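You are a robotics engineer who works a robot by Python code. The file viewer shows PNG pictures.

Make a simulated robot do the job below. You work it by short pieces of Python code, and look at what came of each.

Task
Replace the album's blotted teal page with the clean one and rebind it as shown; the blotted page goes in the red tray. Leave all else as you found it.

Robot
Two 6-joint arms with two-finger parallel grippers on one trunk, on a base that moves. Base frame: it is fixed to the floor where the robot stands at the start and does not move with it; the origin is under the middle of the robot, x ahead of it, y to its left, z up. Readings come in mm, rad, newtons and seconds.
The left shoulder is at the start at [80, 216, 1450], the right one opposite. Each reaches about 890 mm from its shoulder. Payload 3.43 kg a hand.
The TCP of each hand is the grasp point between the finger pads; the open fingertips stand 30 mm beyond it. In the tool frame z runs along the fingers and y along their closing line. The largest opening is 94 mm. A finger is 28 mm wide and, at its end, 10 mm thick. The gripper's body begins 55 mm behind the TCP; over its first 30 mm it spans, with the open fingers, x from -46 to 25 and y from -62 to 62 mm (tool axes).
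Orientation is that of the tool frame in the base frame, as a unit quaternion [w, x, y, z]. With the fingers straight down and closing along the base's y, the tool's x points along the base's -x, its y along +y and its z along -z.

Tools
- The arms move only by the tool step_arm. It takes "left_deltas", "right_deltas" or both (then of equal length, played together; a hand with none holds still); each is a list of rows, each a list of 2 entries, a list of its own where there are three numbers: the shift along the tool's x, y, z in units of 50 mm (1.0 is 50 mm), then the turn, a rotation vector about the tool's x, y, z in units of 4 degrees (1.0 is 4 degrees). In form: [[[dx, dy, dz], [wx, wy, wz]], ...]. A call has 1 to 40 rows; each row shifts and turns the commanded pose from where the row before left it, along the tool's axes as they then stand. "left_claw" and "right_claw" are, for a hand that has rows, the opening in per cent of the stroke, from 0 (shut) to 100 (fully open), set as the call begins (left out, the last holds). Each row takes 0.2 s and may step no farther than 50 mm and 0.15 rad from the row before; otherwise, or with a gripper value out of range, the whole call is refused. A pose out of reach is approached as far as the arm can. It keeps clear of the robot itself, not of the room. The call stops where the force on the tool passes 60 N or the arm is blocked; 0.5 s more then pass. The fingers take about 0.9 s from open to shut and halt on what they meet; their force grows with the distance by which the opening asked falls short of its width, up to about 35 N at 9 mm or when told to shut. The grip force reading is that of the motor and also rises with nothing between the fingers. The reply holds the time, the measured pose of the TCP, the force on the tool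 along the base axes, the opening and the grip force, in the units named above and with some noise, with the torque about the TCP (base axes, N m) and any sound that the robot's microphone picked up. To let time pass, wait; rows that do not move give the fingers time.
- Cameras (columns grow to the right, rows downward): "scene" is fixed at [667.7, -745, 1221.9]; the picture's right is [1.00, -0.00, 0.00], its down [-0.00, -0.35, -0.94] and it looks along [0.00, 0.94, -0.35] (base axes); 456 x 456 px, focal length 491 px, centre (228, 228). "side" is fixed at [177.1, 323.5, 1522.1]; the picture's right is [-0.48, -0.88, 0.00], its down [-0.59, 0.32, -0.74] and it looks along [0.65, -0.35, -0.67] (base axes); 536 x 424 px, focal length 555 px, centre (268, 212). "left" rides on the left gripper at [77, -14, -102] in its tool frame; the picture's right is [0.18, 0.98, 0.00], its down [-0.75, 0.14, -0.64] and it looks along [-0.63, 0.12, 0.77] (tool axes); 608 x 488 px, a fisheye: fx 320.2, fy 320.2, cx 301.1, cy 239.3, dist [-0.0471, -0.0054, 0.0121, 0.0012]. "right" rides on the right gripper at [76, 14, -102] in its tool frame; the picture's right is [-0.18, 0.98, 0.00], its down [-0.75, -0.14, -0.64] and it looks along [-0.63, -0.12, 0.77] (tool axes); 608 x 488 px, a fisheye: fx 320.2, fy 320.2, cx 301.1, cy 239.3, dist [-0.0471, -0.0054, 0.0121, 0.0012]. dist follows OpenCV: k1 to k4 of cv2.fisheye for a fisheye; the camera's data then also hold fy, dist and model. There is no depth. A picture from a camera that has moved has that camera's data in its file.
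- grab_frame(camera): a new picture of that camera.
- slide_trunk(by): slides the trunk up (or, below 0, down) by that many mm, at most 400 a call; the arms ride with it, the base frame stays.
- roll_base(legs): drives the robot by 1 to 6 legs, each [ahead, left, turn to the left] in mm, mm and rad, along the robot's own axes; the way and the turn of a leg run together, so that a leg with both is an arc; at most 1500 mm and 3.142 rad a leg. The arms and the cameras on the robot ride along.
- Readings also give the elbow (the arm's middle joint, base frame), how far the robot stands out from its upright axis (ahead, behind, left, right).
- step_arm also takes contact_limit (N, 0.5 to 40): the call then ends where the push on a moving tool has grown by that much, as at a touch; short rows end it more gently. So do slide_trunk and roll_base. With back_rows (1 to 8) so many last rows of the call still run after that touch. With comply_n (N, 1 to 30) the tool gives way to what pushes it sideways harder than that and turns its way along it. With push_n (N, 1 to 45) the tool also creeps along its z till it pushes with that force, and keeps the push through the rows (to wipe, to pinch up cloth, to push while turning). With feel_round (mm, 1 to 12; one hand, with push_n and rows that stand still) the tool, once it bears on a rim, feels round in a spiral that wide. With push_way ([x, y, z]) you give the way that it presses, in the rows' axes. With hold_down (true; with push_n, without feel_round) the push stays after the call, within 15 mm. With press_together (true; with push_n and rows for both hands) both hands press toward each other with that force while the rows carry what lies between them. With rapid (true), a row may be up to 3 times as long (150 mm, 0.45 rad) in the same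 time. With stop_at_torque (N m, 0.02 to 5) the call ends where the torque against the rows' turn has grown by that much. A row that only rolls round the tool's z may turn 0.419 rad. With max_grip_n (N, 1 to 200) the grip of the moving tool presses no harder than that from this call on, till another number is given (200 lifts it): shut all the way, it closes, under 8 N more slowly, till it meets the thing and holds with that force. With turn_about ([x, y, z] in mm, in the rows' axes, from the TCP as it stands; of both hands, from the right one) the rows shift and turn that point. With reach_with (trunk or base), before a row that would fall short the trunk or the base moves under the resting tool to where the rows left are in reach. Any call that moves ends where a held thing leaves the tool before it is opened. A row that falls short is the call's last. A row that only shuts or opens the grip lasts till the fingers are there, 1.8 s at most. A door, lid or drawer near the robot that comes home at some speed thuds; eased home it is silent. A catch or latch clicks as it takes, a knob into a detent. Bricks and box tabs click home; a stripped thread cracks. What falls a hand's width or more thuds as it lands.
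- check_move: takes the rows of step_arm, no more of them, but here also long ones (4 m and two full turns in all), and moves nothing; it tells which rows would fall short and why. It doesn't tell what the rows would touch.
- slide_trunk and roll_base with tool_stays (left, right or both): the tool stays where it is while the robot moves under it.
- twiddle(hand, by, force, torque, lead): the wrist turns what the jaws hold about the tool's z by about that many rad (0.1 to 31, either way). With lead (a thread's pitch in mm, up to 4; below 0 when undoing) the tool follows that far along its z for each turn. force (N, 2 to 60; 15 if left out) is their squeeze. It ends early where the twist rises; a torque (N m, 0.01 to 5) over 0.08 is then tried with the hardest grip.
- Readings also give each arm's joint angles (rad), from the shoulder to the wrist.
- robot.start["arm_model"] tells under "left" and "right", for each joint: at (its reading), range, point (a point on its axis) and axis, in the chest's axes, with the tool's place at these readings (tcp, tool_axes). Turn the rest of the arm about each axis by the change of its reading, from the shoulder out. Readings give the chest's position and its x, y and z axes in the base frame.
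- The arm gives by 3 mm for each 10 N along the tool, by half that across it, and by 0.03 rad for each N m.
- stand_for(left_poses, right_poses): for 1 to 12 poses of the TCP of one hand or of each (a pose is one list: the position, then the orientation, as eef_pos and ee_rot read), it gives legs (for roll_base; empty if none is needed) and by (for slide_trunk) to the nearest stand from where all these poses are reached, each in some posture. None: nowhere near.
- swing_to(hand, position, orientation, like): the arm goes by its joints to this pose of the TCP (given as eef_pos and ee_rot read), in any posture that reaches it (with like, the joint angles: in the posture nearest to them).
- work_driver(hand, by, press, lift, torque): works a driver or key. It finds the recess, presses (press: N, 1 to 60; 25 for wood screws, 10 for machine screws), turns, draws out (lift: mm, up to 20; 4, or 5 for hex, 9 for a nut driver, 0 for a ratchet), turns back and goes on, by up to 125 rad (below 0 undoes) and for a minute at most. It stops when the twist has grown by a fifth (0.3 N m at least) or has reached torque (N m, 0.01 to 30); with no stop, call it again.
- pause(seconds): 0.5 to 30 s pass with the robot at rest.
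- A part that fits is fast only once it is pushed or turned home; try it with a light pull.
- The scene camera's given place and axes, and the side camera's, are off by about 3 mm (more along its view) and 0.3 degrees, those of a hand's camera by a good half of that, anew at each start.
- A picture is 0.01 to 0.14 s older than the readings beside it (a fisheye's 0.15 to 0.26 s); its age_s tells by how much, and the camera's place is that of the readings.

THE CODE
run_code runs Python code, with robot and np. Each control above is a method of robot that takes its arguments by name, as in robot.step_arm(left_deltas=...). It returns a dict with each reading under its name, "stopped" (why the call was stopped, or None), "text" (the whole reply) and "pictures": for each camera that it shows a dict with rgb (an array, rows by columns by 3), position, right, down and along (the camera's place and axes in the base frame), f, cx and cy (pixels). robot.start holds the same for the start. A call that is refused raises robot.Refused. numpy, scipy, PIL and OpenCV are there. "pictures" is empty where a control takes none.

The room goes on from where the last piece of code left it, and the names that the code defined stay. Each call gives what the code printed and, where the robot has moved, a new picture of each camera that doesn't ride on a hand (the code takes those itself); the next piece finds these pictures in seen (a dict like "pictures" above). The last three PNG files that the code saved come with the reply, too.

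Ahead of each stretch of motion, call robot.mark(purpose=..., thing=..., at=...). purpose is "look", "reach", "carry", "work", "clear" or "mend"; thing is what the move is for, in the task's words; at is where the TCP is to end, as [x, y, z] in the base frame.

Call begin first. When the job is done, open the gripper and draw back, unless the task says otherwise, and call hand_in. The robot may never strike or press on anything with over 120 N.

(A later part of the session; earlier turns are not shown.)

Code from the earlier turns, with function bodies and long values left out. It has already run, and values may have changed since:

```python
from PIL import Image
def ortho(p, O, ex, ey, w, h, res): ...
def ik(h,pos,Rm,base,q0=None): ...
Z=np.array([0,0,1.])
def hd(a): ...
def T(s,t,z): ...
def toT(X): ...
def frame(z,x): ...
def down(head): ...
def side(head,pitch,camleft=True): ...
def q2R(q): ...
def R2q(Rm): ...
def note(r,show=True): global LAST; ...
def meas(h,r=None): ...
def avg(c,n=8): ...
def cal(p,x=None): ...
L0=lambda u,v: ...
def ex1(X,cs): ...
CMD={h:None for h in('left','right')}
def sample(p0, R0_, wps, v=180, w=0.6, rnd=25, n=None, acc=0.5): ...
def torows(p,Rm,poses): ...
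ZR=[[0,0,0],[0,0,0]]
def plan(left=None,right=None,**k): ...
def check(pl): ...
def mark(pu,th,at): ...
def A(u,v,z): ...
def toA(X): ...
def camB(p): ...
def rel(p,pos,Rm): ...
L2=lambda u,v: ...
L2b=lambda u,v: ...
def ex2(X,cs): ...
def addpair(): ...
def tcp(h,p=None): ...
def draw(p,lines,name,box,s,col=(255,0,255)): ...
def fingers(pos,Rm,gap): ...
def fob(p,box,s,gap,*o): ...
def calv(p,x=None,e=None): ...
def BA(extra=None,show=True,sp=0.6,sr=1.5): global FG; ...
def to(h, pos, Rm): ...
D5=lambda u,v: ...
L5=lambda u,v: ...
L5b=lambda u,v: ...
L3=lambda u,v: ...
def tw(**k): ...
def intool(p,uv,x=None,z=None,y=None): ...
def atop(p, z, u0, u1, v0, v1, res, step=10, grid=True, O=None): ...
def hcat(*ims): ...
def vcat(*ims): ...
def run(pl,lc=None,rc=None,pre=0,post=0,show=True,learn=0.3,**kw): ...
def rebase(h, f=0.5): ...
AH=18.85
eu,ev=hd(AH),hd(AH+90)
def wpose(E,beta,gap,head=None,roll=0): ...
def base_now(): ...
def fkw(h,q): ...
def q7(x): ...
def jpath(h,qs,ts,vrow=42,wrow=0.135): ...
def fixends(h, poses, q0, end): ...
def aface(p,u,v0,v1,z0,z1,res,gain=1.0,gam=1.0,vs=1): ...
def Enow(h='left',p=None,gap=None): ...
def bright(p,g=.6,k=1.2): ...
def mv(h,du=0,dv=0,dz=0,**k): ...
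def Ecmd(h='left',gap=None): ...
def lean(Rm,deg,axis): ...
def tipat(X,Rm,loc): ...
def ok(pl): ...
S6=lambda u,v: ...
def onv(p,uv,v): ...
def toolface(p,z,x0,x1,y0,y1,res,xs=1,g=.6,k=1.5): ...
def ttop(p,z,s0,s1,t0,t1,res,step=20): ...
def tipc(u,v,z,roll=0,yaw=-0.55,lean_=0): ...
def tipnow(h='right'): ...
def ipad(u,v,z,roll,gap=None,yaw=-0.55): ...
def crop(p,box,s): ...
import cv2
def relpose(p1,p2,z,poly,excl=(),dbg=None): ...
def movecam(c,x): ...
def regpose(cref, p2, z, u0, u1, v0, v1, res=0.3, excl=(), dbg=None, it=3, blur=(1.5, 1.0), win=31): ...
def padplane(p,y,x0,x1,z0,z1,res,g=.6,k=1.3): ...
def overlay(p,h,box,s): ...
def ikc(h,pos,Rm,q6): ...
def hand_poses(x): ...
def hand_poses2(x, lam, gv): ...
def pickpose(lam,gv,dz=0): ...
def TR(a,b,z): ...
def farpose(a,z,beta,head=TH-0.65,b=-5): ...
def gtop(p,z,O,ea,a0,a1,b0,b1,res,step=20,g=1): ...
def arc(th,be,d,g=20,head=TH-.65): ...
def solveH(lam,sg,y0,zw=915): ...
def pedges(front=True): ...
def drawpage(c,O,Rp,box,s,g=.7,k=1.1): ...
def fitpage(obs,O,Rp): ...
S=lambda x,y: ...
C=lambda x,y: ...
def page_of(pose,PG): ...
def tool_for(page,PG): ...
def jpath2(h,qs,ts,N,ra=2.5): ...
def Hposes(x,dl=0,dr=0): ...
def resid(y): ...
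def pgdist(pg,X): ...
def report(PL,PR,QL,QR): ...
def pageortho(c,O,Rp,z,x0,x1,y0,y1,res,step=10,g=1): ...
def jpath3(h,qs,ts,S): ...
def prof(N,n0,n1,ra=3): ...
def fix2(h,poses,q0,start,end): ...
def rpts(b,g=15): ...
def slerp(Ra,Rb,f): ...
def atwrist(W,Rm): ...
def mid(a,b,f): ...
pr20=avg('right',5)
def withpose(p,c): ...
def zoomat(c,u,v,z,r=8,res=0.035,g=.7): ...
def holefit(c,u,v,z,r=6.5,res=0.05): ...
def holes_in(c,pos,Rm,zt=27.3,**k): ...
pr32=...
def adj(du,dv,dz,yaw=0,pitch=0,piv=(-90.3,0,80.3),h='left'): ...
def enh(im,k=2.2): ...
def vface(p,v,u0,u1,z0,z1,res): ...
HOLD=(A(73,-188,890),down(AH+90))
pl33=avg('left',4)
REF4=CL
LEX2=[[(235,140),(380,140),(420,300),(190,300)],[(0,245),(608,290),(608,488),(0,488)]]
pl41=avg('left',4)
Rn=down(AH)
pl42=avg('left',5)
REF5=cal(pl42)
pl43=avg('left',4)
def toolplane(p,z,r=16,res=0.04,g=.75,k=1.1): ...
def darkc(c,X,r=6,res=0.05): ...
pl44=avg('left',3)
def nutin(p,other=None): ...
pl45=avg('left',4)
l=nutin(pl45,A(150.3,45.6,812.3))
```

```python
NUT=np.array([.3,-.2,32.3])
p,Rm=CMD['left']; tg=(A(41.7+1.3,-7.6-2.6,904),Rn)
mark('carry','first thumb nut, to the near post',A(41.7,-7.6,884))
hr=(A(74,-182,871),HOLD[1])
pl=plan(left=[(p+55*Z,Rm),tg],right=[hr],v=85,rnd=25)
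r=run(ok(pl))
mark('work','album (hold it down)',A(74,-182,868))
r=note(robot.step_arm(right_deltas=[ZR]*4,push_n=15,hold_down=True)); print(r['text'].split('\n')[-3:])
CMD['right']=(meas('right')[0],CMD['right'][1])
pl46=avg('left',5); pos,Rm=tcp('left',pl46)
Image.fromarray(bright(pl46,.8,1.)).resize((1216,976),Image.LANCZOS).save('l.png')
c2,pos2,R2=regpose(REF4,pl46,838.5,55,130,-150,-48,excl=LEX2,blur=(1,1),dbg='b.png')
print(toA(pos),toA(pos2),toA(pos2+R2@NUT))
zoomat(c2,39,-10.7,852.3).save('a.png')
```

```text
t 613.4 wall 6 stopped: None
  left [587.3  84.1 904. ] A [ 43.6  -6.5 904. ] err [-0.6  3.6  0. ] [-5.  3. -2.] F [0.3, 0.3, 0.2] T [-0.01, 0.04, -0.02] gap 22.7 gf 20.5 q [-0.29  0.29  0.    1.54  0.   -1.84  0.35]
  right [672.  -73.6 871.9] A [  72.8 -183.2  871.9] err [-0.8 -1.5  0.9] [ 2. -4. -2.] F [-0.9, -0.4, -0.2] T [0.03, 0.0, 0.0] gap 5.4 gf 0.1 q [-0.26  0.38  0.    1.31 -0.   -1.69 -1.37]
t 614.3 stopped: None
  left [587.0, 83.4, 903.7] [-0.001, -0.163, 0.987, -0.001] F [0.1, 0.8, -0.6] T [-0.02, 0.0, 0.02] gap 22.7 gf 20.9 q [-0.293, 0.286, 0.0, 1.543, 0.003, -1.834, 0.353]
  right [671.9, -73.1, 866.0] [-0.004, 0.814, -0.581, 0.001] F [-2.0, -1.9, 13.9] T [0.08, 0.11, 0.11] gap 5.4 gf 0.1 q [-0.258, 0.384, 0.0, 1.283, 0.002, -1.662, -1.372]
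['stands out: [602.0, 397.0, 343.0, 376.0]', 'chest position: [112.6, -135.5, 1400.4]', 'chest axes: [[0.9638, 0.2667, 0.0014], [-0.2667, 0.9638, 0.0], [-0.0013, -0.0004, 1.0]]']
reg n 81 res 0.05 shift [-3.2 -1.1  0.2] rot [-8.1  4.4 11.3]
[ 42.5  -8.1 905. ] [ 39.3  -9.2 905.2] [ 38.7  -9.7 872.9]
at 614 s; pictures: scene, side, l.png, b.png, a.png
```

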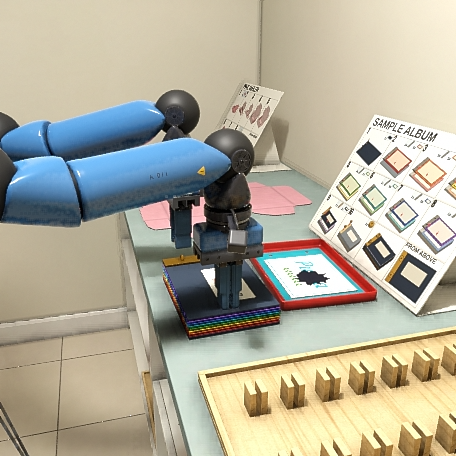

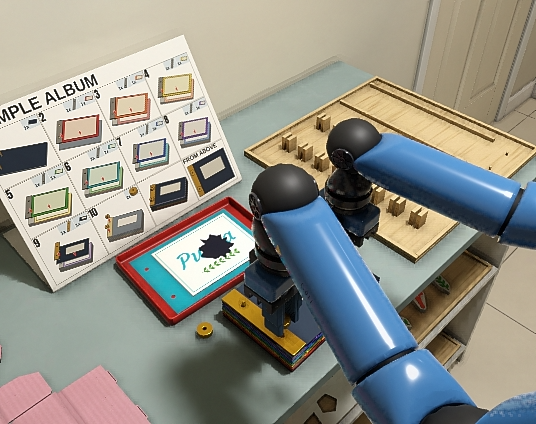

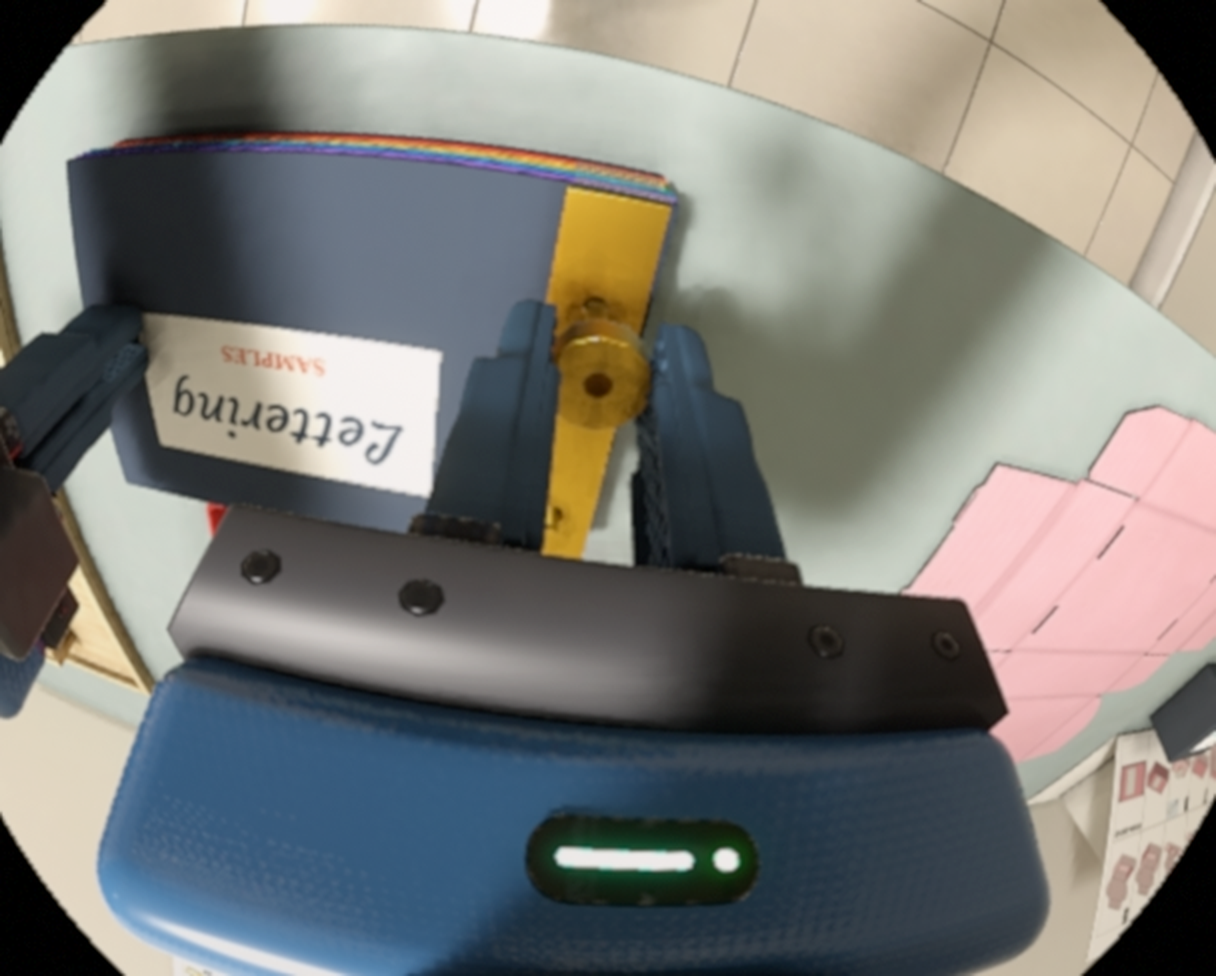

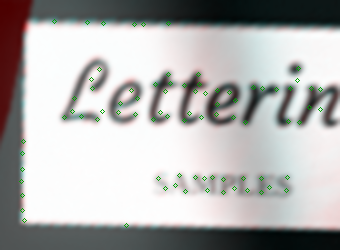

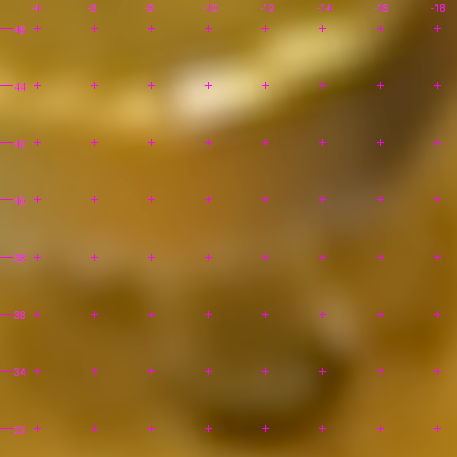

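```python
def gz(c,u,v,z,r=8,k=2.2,off=50):
    im=np.array(zoomat(c,u,v,z,r=r)).astype(float); return Image.fromarray(np.clip((im-off)*k,0,255).astype(np.uint8))
pl46b=avg('left',10); c2,pos2,R2=regpose(REF4,pl46b,838.5,55,130,-150,-48,excl=LEX2,blur=(1,1))
print(toA(pos2+R2@NUT),toA(c2['position']),R2[:,2]@eu,R2[:,2]@ev)
vcat(hcat(gz(c2,39,-10.7,841.7),gz(c2,119,-11.5,841.7,k=1.5)),enh(atop(c2,841.7,-2,30,-34,12,0.05,step=5),1.1)).save('a.png')
c41,p41,R41=regpose(REF4,pl41,838.5,55,130,-180,-48,excl=LEX2,blur=(1,1))
vcat(hcat(zoomat(c41,39,-10.7,841.7),zoomat(c41,119,-11.5,841.7)),atop(c41,841.7,-2,30,-34,12,0.05,step=5)).save('b.png')
```

```text
reg n 81 res 0.05 shift [-3.2 -1.1  0.2] rot [-8.   4.4 11.4]
[ 38.7  -9.7 872.9] [ -34.1  -21.9 1008.4] -0.00888804035856218 -0.00891845688712991
reg n 103 res 0.13 shift [-3.2 -1.7  1.3] rot [ 4.1  1.1 13.9]
at 614 s; pictures: a.png, b.png
```

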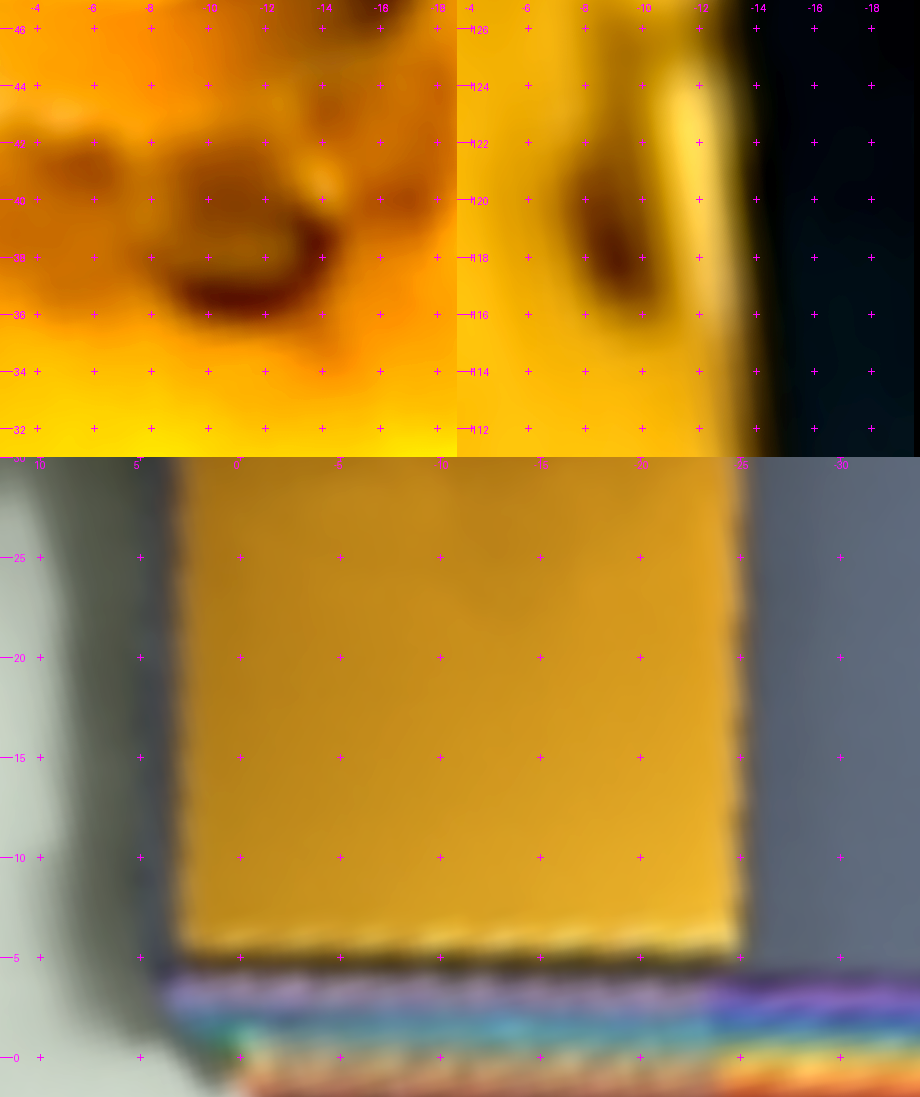

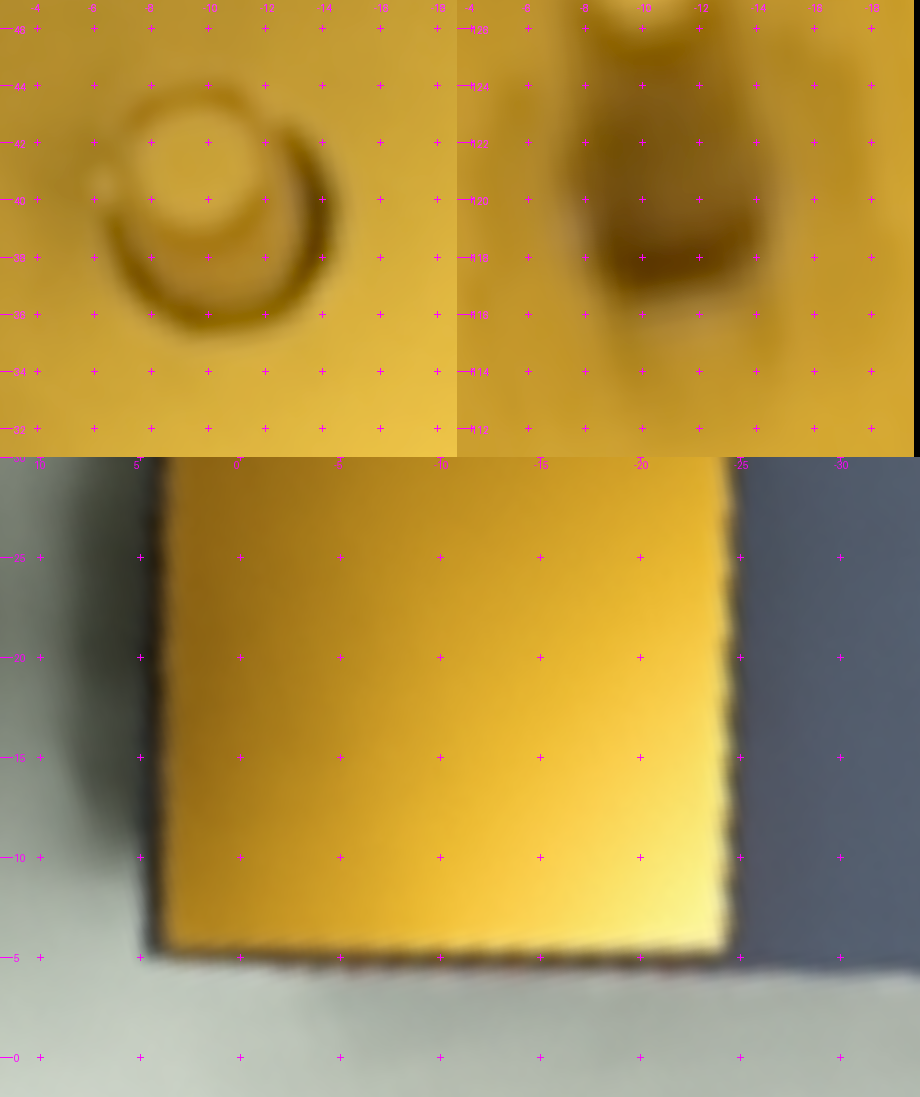

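```python
REF6=c2; PN=np.array([39.2,-11.0])
p,Rm=CMD['left']; R3=lean(lean(Rm,np.degrees(.006),eu),-np.degrees(.006),ev); print((R3[:,2]-Rm[:,2])@eu,(R3[:,2]-Rm[:,2])@ev)
tg=tipat(p+Rm@NUT+.4*eu-1.1*ev-18.2*Z,R3,NUT)
r=run(ok(plan(left=[tg],v=25,acc=.5)),post=2)
pl47=avg('left',5); c2,pos2,R2=regpose(REF6,pl47,838.5,55,130,-150,-48,excl=LEX2,blur=(1,1))
print(toA(pos2+R2@NUT),R2[:,2]@eu,R2[:,2]@ev, r['right_mean force'])
enh(atop(c2,841.7,-2,30,-34,12,0.05,step=5),1.1).save('a.png')
pr40=avg('right',5); crop(bright(pr40,.6,1.2),(230,150,380,290),7).save('r.png')
```

```text
0.005999856001036797 0.005999964000064801
t 616.8 wall 25 stopped: None
  left [588.   81.3 886.8] A [ 43.3  -9.4 886.8] err [-0.5  2.   1. ] [-9. -3.  0.] F [0.22, 0.14, -0.58] T [0.02, 0.01, 0.0] gap 22.7 gf 20.7 q [-0.3   0.28  0.    1.5   0.   -1.78  0.36]
reg n 94 res 0.08 shift [-5.2 -2.6  0.9] rot [-8.6  1.2  8.2]
[ 38.5 -12.2 855.5] 0.0010103895021357366 -0.011859964211319903 [0.14, -2.63, 15.0]
at 617 s; pictures: scene, side, a.png, r.png
```

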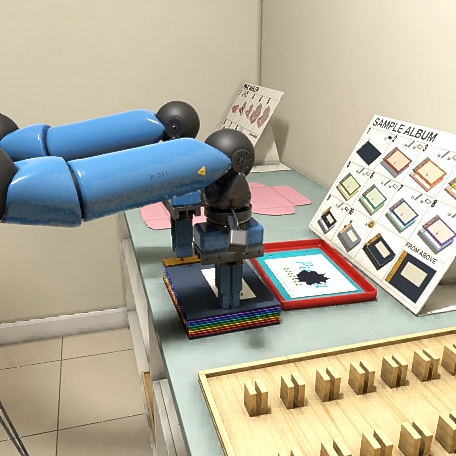

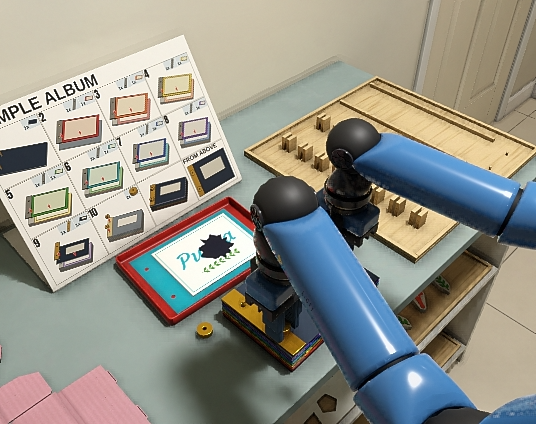

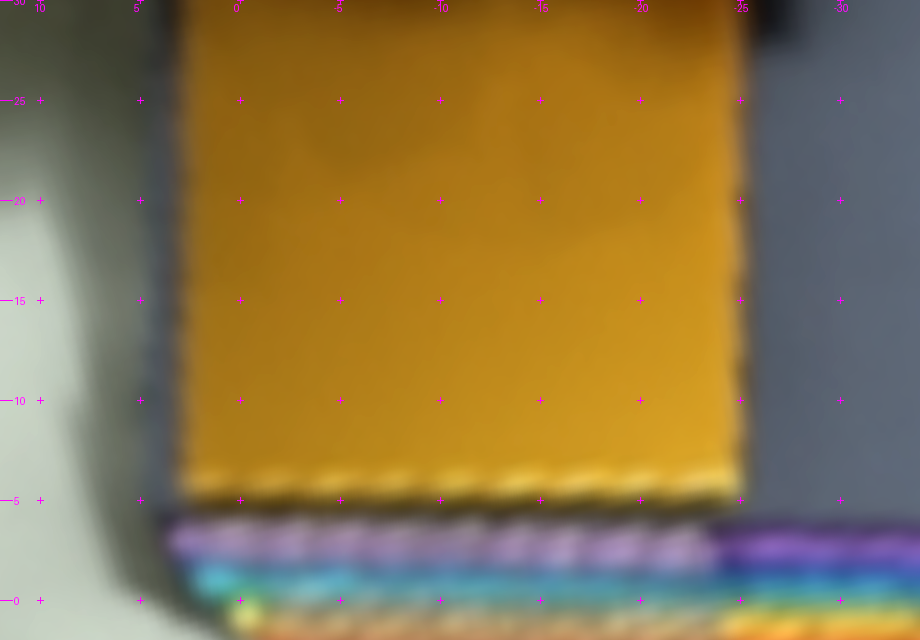

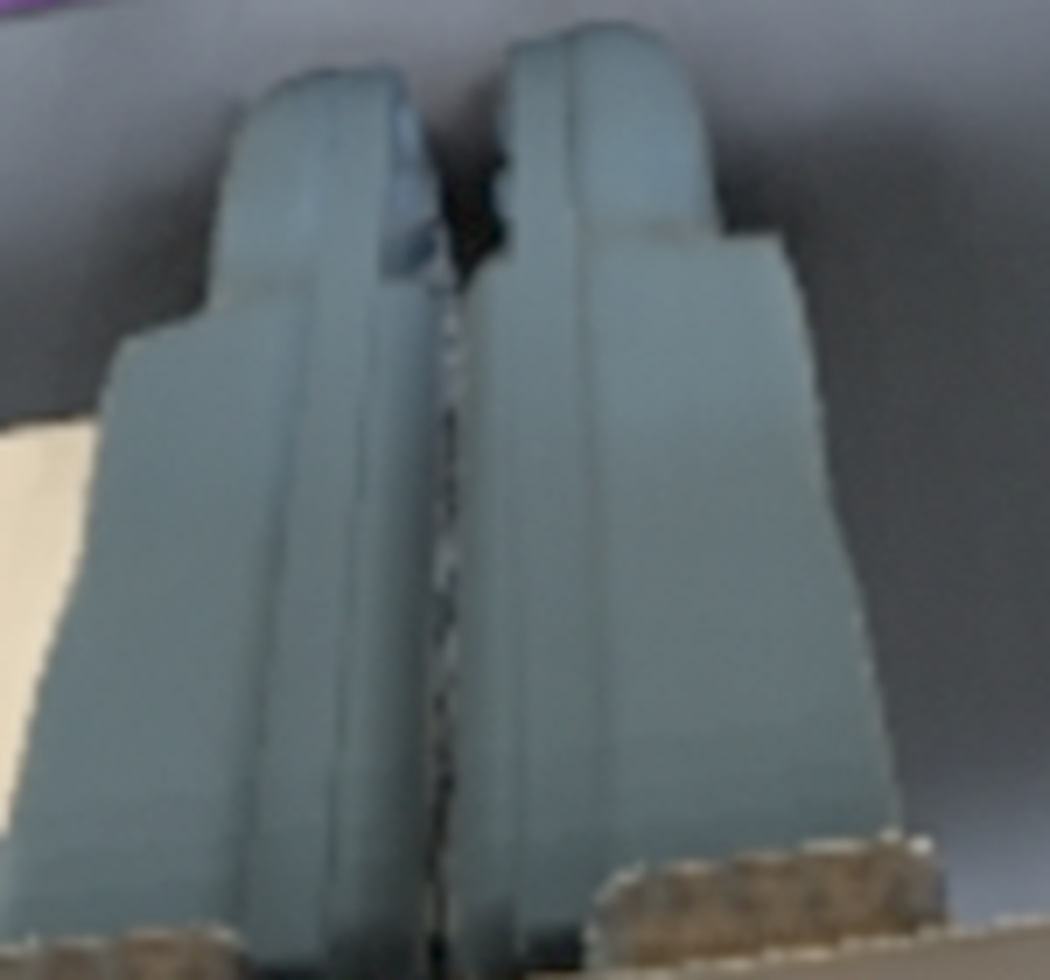

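```python
r=run(ok({'left':[mv('left',.25,.35,-.3),mv('left',.45,.65,-.8)]}),post=3)
pl48=avg('left',5); c2,pos2,R2=regpose(REF6,pl48,838.5,55,130,-150,-48,excl=LEX2,blur=(1,1))
print(toA(pos2+R2@NUT),R2[:,2]@eu,R2[:,2]@ev)
```

```text
t 617.9 wall 4 stopped: None
  left [587.6  84.2 885.4] A [ 43.9  -6.5 885.4] err [-1.2  4.1  0.4] [-9. -3.  0.] F [-0.33, 0.04, 0.01] T [0.02, -0.04, 0.0] gap 22.7 gf 20.7 q [-0.3   0.28  0.    1.5   0.   -1.77  0.35]
reg n 93 res 0.06 shift [-2.6 -1.8  0.8] rot [-6.2  0.5  6.9]
[ 40.2 -11.1 853.8] 0.0009973842274108346 -0.011306003347612129
at 618 s; pictures: scene, side
```

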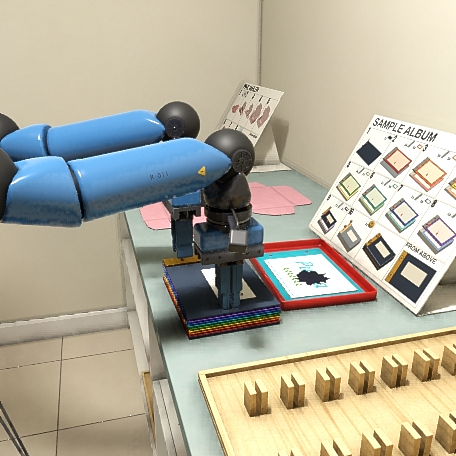

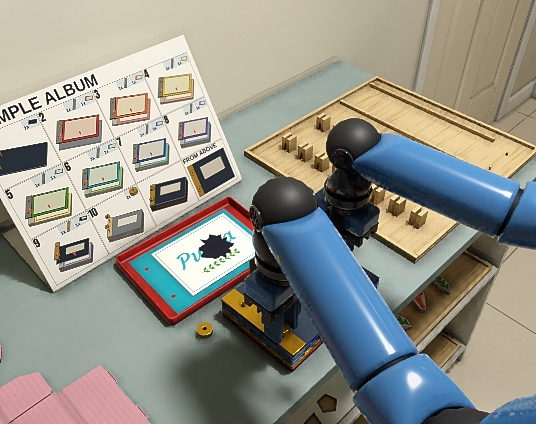

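```python
mark('work','first thumb nut (set it on the post)',mv('left',0,0,-6)[0])
r=run(ok({'left':[mv('left',-.15,0,-d) for d in(.7,1.5,2.4,3.3,4.2,5.1,6,7,8,9)]}),contact_limit=5)
r=note(robot.pause(seconds=0.5),False); print(r['left_eef_pos'],r.get('left_mean force'))
pl49=avg('left',4); c2,pos2,R2=regpose(REF6,pl49,838.5,55,130,-150,-48,excl=LEX2,blur=(1,1))
print(toA(pos2+R2@NUT)); toolplane(pl49,20.1,r=20).save('a.png')
```

```text
t 619.4 wall 7 stopped: stopped in row 5 (left hand): the force on the tool changed by as much as was asked; the commanded pose now lies on the row's line, as far along as the tool got
  left [588.3  83.1 884.9] A [ 44.2  -7.8 884.9] err [-0.5  3.  -0.1] [-9. -3.  0.] F [0.7, -0.2, 0.1] T [0.02, 0.03, 0.0] gap 22.7 gf 21.0 q [-0.3   0.28  0.    1.49  0.   -1.77  0.35]
[588.3, 83.1, 885.0] [-0.34, -0.15, -0.21]
reg n 94 res 0.09 shift [-2.7 -2.8 -1.2] rot [-10.9  -0.1   4.5]
[ 40.6 -10.6 853. ]
at 620 s; pictures: scene, side, a.png
```

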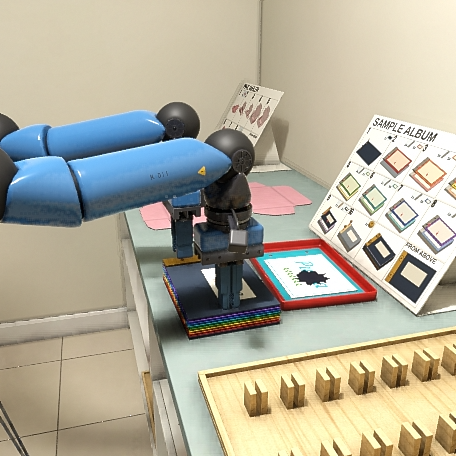

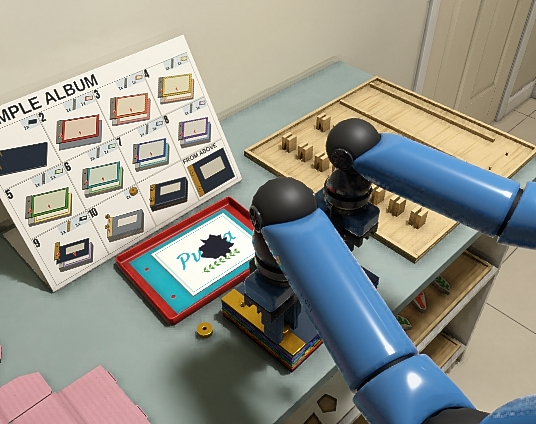

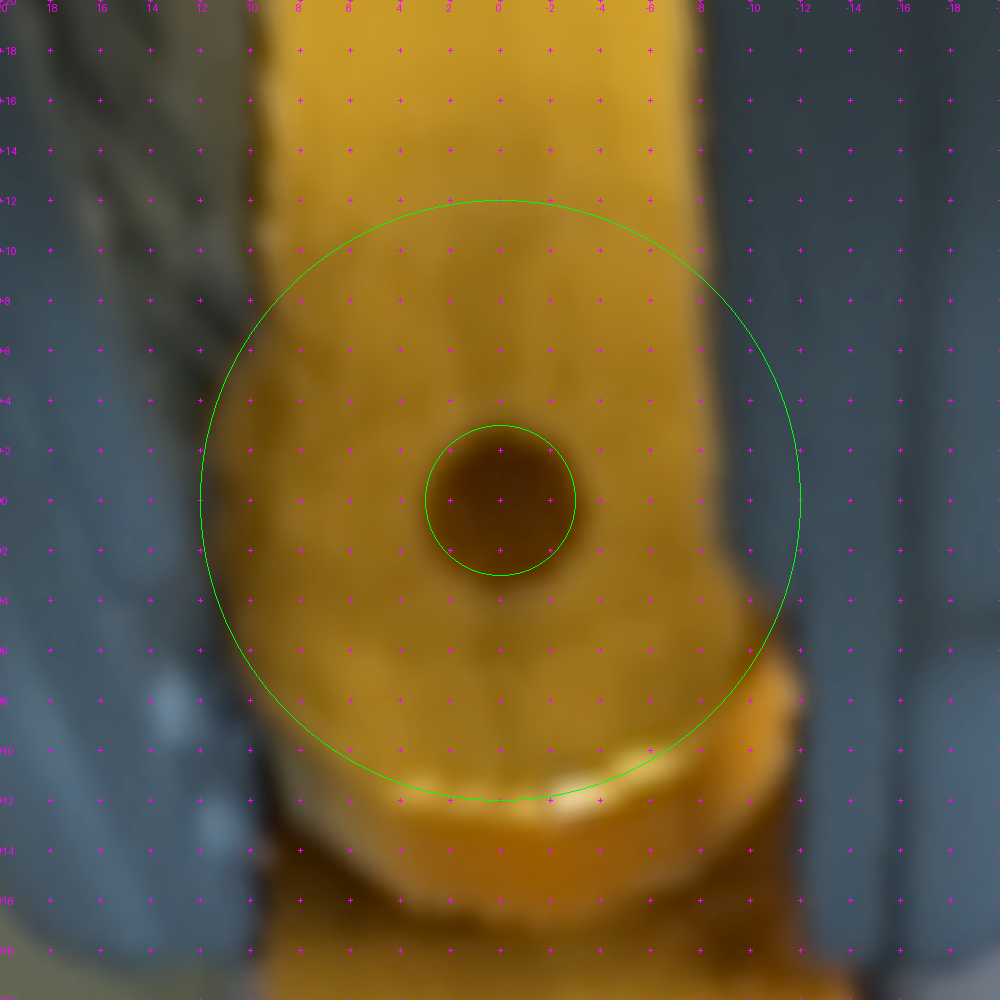

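```python
r=run(ok({'left':[mv('left',-.3,-.05,0.1),mv('left',-.55,-.1,0.1)]}),post=3)
pl50=avg('left',4); c2,pos2,R2=regpose(REF6,pl50,838.5,55,130,-150,-48,excl=LEX2,blur=(1,1))
print(toA(pos2+R2@NUT))
```

```text
t 621.0 wall 5 stopped: None
  left [585.9  82.8 885.1] A [ 41.8  -7.3 885.1] err [-2.4  3.  -0. ] [-9. -3.  0.] F [-0.56, 0.23, -0.15] T [0.0, 0.0, 0.0] gap 22.7 gf 20.0 q [-0.3   0.28  0.    1.5   0.   -1.77  0.35]
reg n 94 res 0.06 shift [-2.3 -0.7 -1.6] rot [-11.6   2.4   3.7]
[ 39.8 -10.7 853. ]
at 621 s; pictures: scene, side
```

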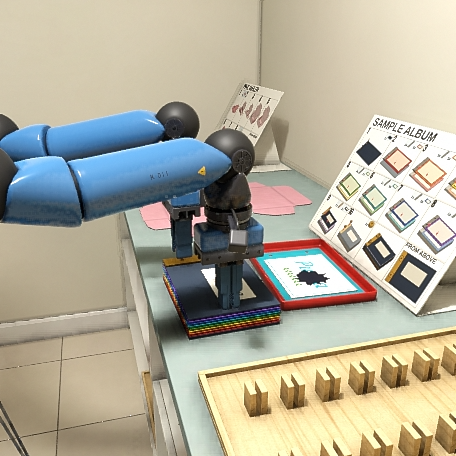

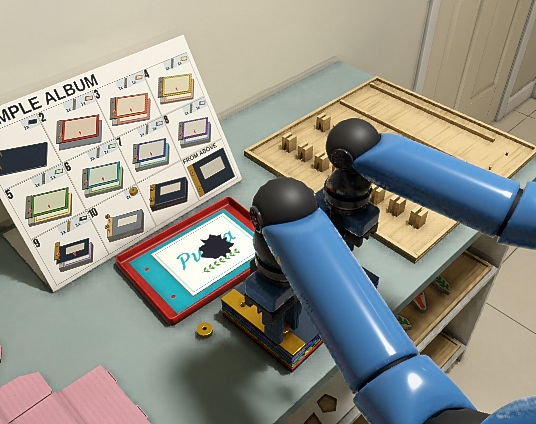

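```python
r=run(ok({'left':[mv('left',-.5,-.15,-.2)]+[mv('left',-.8,-.25,-d) for d in(.7,1.4,2.2,3,3.8,4.6,5.4,6.2,7,7.8,8.6)]}),contact_limit=7)
r=note(robot.pause(seconds=0.5),False); print(r['left_eef_pos'],r.get('left_mean force'))
pl51=avg('left',4); c2,pos2,R2=regpose(REF6,pl51,838.5,55,130,-150,-48,excl=LEX2,blur=(1,1))
print(toA(pos2+R2@NUT))
```

```text
t 623.4 wall 10 stopped: stopped in row 9 (left hand): the force on the tool changed by as much as was asked; the commanded pose now lies on the row's line, as far along as the tool got
  left [586.6  80.3 880.5] A [ 41.7  -9.9 880.5] err [-1.  1. -0.] [-11.  -1.   0.] F [-0.2, 0.1, 0.8] T [-0.01, 0.07, -0.03] gap 22.7 gf 20.8 q [-0.3   0.27  0.    1.48  0.   -1.76  0.35]
[586.7, 80.4, 880.5] [-1.29, -1.07, 0.02]
reg n 88 res 0.04 shift [-3.4 -2.1  0.1] rot [-6.5  0.8  7.8]
[ 37.7 -10.9 848. ]
at 624 s; pictures: scene, side
```

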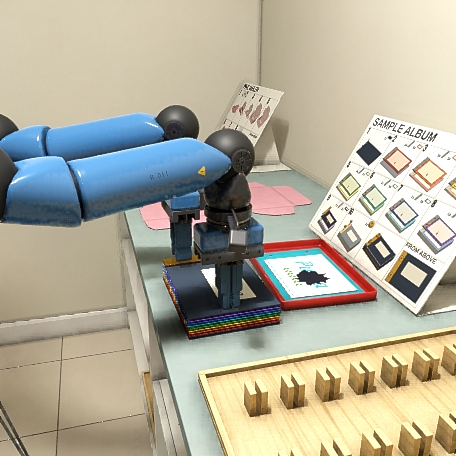

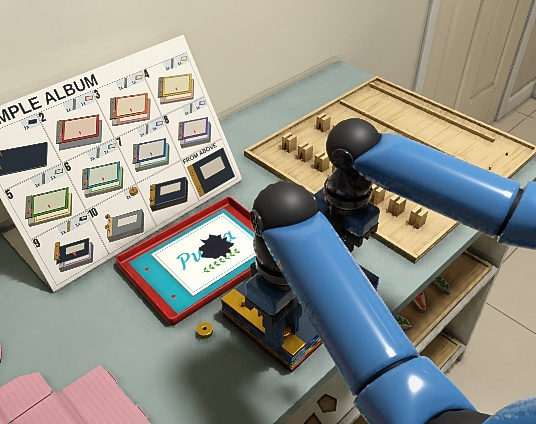

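```python
r=run(ok({'left':[mv('left',-.15,-.05,-.5),mv('left',-.2,-.1,-.9)]}),post=2)
mark('work','first thumb nut (screw it down)',mv('left',0,0,-5)[0])
r=tw(hand='left',by=12.6,force=15,lead=1.15)
CMD['left']=meas('left')
pl52=avg('left',3); Image.fromarray(bright(pl52,.8,1.)).resize((1216,976),Image.LANCZOS).save('l.png')
pc=avg('scene',3); crop(bright(pc,.7,1.1),(150,215,250,295),10).save('a.png')
```

```text
t 624.8 wall 3 stopped: None
  left [586.7  80.5 880.5] A [ 41.8  -9.8 880.5] err [-0.7  1.4  0.9] [-9. -1. -2.] F [-0.63, -1.92, 1.0] T [-0.01, 0.08, 0.01] gap 22.7 gf 20.4 q [-0.3   0.27  0.    1.48  0.   -1.76  0.35]
t 670.3 stopped: None
  left [586.4, 81.4, 877.8] [-0.001, -0.143, 0.99, 0.003] F [-0.1, 0.5, -0.2] T [0.02, 0.0, -0.04] gap 35.3 gf 0.0 q [-0.298, 0.279, 0.0, 1.473, -0.005, -1.758, 0.316]
  right [673.0, -71.4, 869.7] [-0.005, 0.813, -0.582, 0.001] F [-0.1, 0.1, 14.8] T [0.1, 0.1, -0.02] gap 5.3 gf 0.0 q [-0.26, 0.386, 0.0, 1.281, 0.003, -1.658, -1.368]
['clock: 670.3', 'fingers rolled: 12.601', 'strokes: 6'] wall 243
at 670 s; pictures: scene, side, l.png, a.png
```

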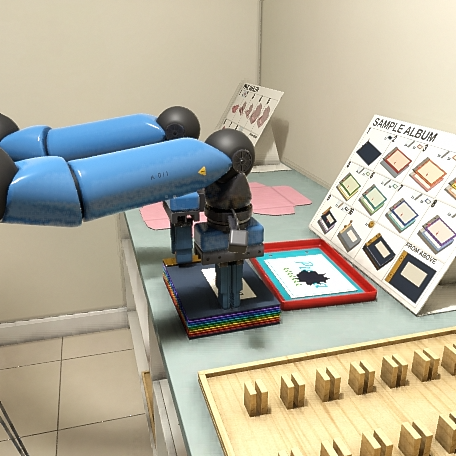

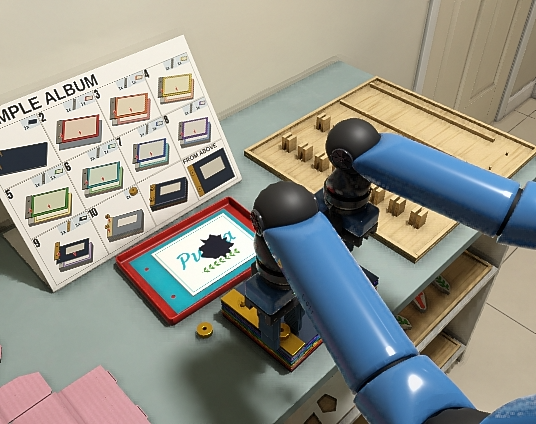

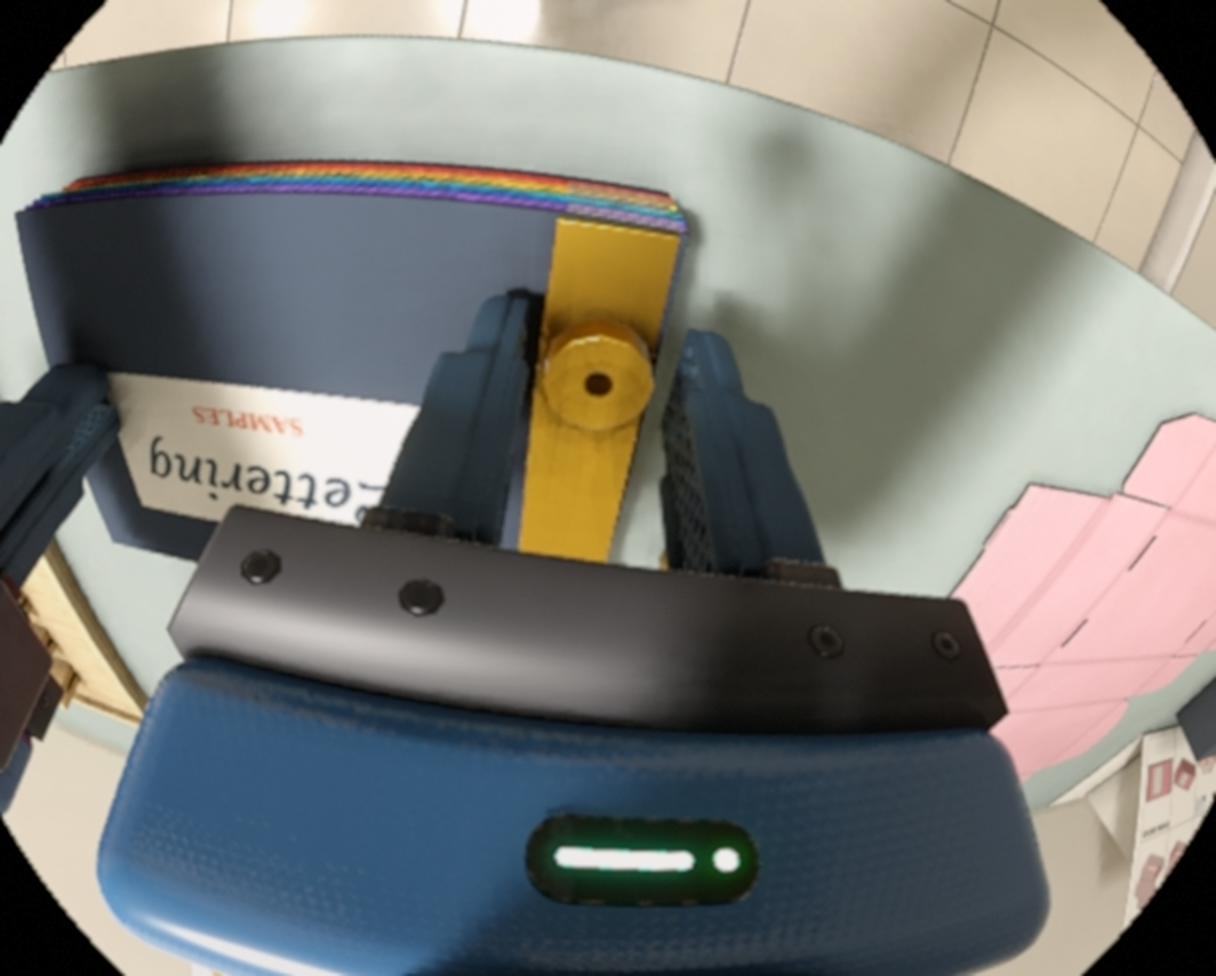

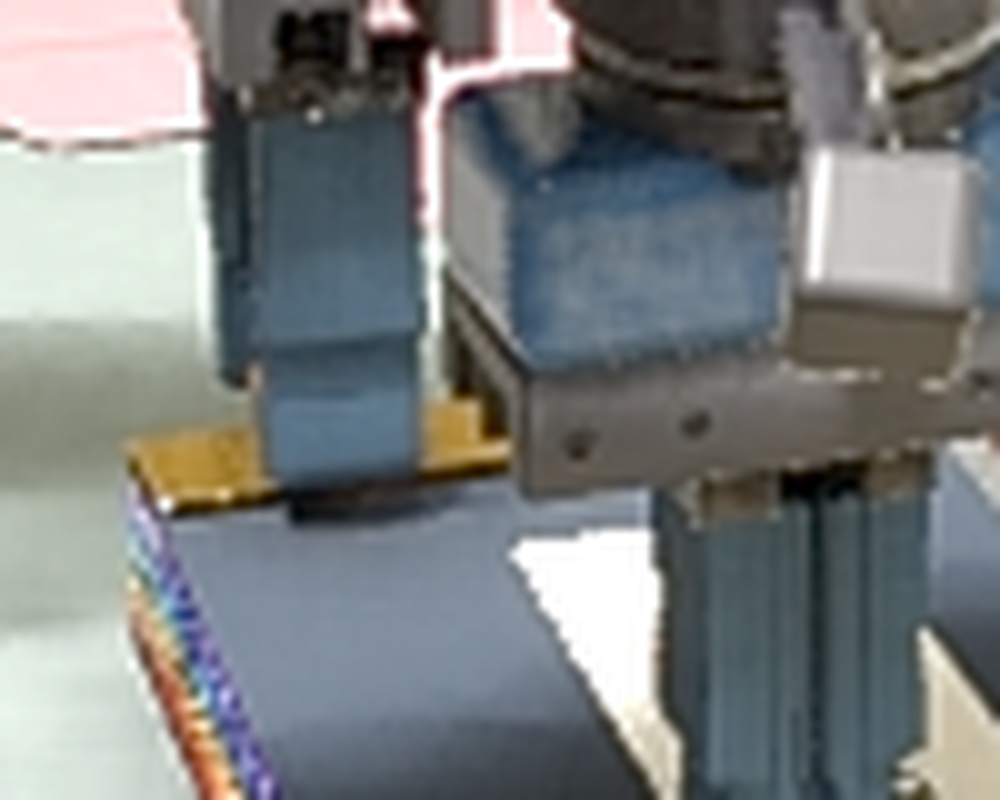

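```python
mark('work','first nut on the near post',[586.4,81.4,875.5])
r=tw(hand='left',by=12.6,force=15,lead=1.15)
CMD['left']=meas('left')
print(r['left_eef_pos'],r['left_ft_force'],r['left_finger_gap'],r['right_eef_pos'],r.get('right_still pressing with'))
p=avg('left',2); Image.fromarray(p['rgb'].astype(np.uint8)).save('l.png')
```

```text
t 721.9 stopped: None
  left [587.3, 82.9, 876.3] [-0.003, -0.136, 0.991, 0.003] F [-0.4, 0.7, -0.4] T [-0.02, 0.01, 0.0] gap 35.7 gf 0.1 q [-0.298, 0.283, 0.0, 1.464, -0.005, -1.754, 0.3]
  right [673.0, -71.4, 869.7] [-0.005, 0.813, -0.582, 0.001] F [-0.1, 0.4, 13.9] T [0.14, 0.06, -0.04] gap 5.3 gf 0.1 q [-0.26, 0.386, 0.0, 1.281, 0.003, -1.658, -1.368]
['clock: 721.9', 'fingers rolled: 12.601', 'strokes: 6'] wall 358
[587.3, 82.9, 876.3] [-0.4, 0.7, -0.4] 35.7 [673.0, -71.4, 869.7] 15
at 722 s; pictures: scene, side, l.png
```

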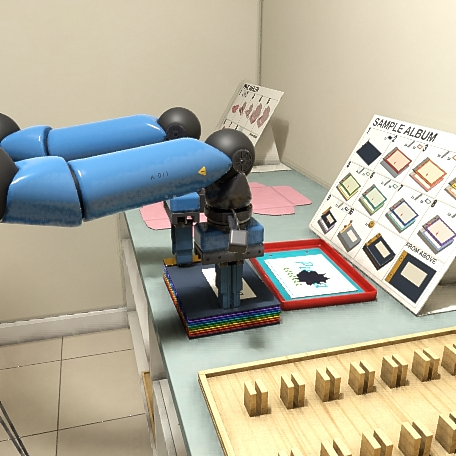

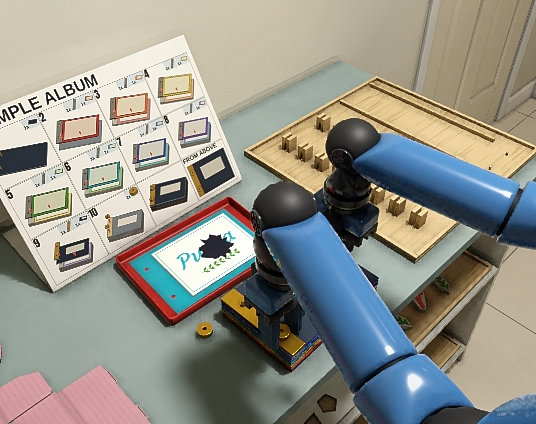

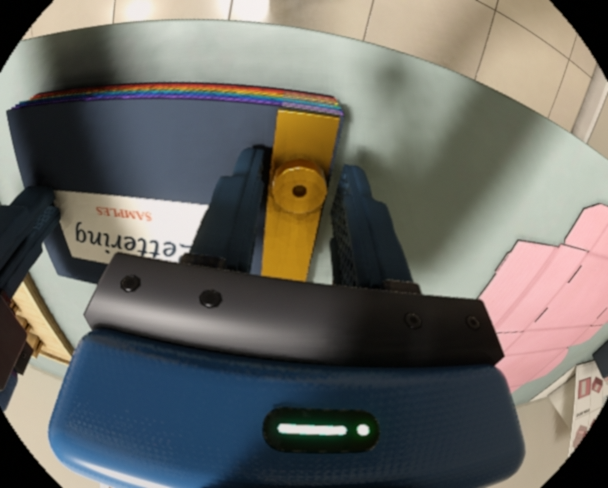

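```python
mark('work','first nut on the near post',[586.4,81.4,874.5])
r=tw(hand='left',by=9.0,force=15,lead=1.15,torque=0.4)
CMD['left']=meas('left')
print(r['text'])
p=avg('left',2); Image.fromarray(p['rgb'].astype(np.uint8)).save('l.png')
```

```text
t 748.0 stopped: the twist at the wrist rose to the torque asked for
  left [588.2, 82.3, 875.2] [-0.002, 0.254, 0.967, 0.001] F [0.4, 0.9, 0.8] T [-0.02, 0.0, -0.03] gap 36.4 gf 0.1 q [-0.298, 0.283, 0.0, 1.461, -0.003, -1.749, -0.485]
  right [673.0, -71.4, 869.7] [-0.005, 0.813, -0.582, 0.001] F [0.5, 0.0, 13.9] T [0.14, 0.11, -0.01] gap 5.3 gf 0.0 q [-0.26, 0.386, 0.0, 1.281, 0.003, -1.658, -1.368]
['clock: 748.0', 'fingers rolled: 3.857', 'strokes: 4', 'stopped: the twist at the wrist rose to the torque asked for'] wall 120
clock: 748.0
left_eef_pos: [588.2, 82.3, 875.2]
left_ee_rot: [-0.002, 0.254, 0.967, 0.001]
left_ft_force: [0.4, 0.9, 0.8]
left_mean force: [-0.23, 0.2, 0.14]
left_wrist_torque: [-0.02, 0.0, -0.03]
left_finger_gap: 36.4
left_gripper_force: 0.1
left_joint angles: [-0.298, 0.283, 0.0, 1.461, -0.003, -1.749, -0.485]
left_elbow: [272.7, 93.6, 1064.1]
right_eef_pos: [673.0, -71.4, 869.7]
right_ee_rot: [-0.005, 0.813, -0.582, 0.001]
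right_ft_force: [0.5, 0.0, 13.9]
right_mean force: [0.18, -0.27, 14.18]
right_still pressing with: 15
right_wrist_torque: [0.14, 0.11, -0.01]
right_finger_gap: 5.3
right_gripper_force: 0.0
right_joint angles: [-0.26, 0.386, 0.0, 1.281, 0.003, -1.658, -1.368]
right_elbow: [398.0, -236.0, 1080.4]
trunk travel left (down, up): [-732.0, 108.0]
robot x, y, heading: [114.9, -134.8, 0.268]
stands out: [603.0, 397.0, 343.0, 376.0]
chest position: [112.8, -135.1, 1400.2]
chest axes: [[0.9637, 0.2669, 0.0012], [-0.2669, 0.9637, -0.0002], [-0.0012, -0.0001, 1.0]]
fingers rolled: 3.857
strokes: 4
stopped: the twist at the wrist rose to the torque asked for
at 748 s; pictures: scene, side, l.png
```

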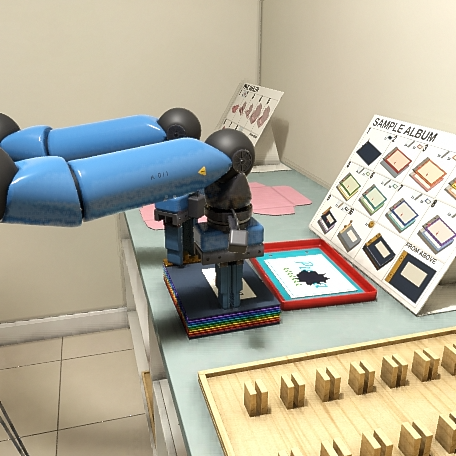

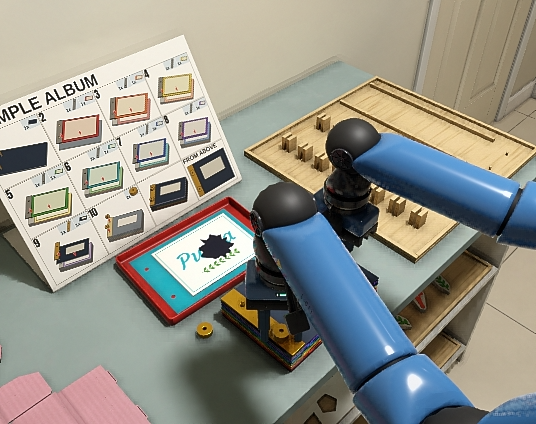

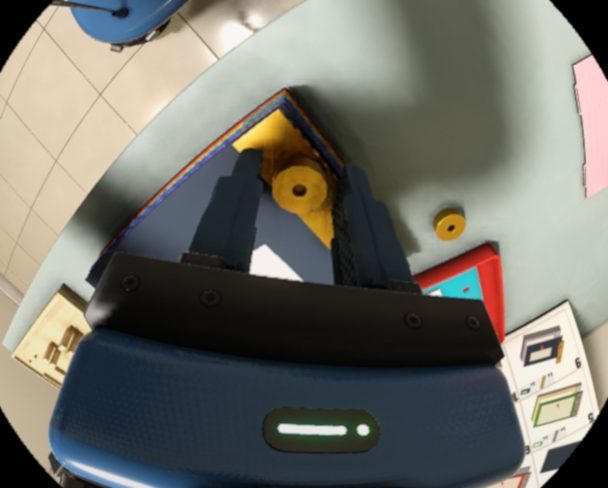

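```python
p=avg('left',4); c=cal(p)
a,d=darkc(c,A(150.3,45.6,812.3),r=7); print('nut2 from left',toA(a),d)
nutin_=None
s=avg('side',6); cs=cal(s)
a2,d2=darkc(cs,A(150.3,45.6,812.3),r=7); print('nut2 from side',toA(a2),d2)
print(toA(meas('left')[0]), toA(tcp('left',p)[0]))
hcat(crop(s['rgb'],(180,270,340,390),5)).save('s.png')
```

```text
nut2 from left [152.8  46.3 812.3] 6.565479783459008
nut2 from side [150.8  46.7 812.3] 6.239844972273051
[ 43.9  -8.5 875.2] [ 44.7  -7.8 877. ]
at 748 s; pictures: s.png
```

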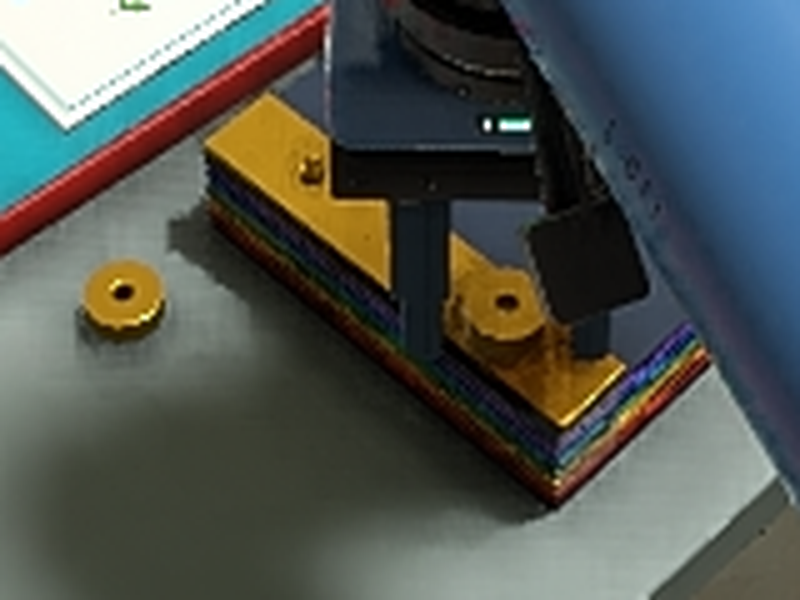

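```python
a3,d3=darkc(cs,A(41.7,-8.5,854.6),r=7); print('nut1 from side',toA(a3),d3)
a4,d4=darkc(c,A(42.5,-8.5,854.6),r=7); print('nut1 from left',toA(a4),d4)
hcat(zoomat(cs,41.7,-8.5,854.6,r=16,res=.06),zoomat(cs,121.7,-9.5,852,r=16,res=.06)).save('s.png')
print(Rn.round(3), NUT, down(AH).round(3), AH)
print(CMD['left'])
```

```text
nut1 from side [ 42.8  -7.8 854.6] 6.2388246395097475
nut1 from left [ 44.6  -7.5 854.6] 6.457691397778189
[[-0.946 -0.323 -0.   ]
 [-0.323  0.946 -0.   ]
 [ 0.     0.    -1.   ]] [ 0.3 -0.2 32.3] [[-0.946 -0.323 -0.   ]
 [-0.323  0.946 -0.   ]
 [ 0.     0.    -1.   ]] 18.85
(array([588.2,  82.3, 875.2]), array([[-0.871,  0.491, -0.003],
       [ 0.491,  0.871,  0.003],
       [ 0.004,  0.001, -1.   ]]))
at 748 s; pictures: s.png
```

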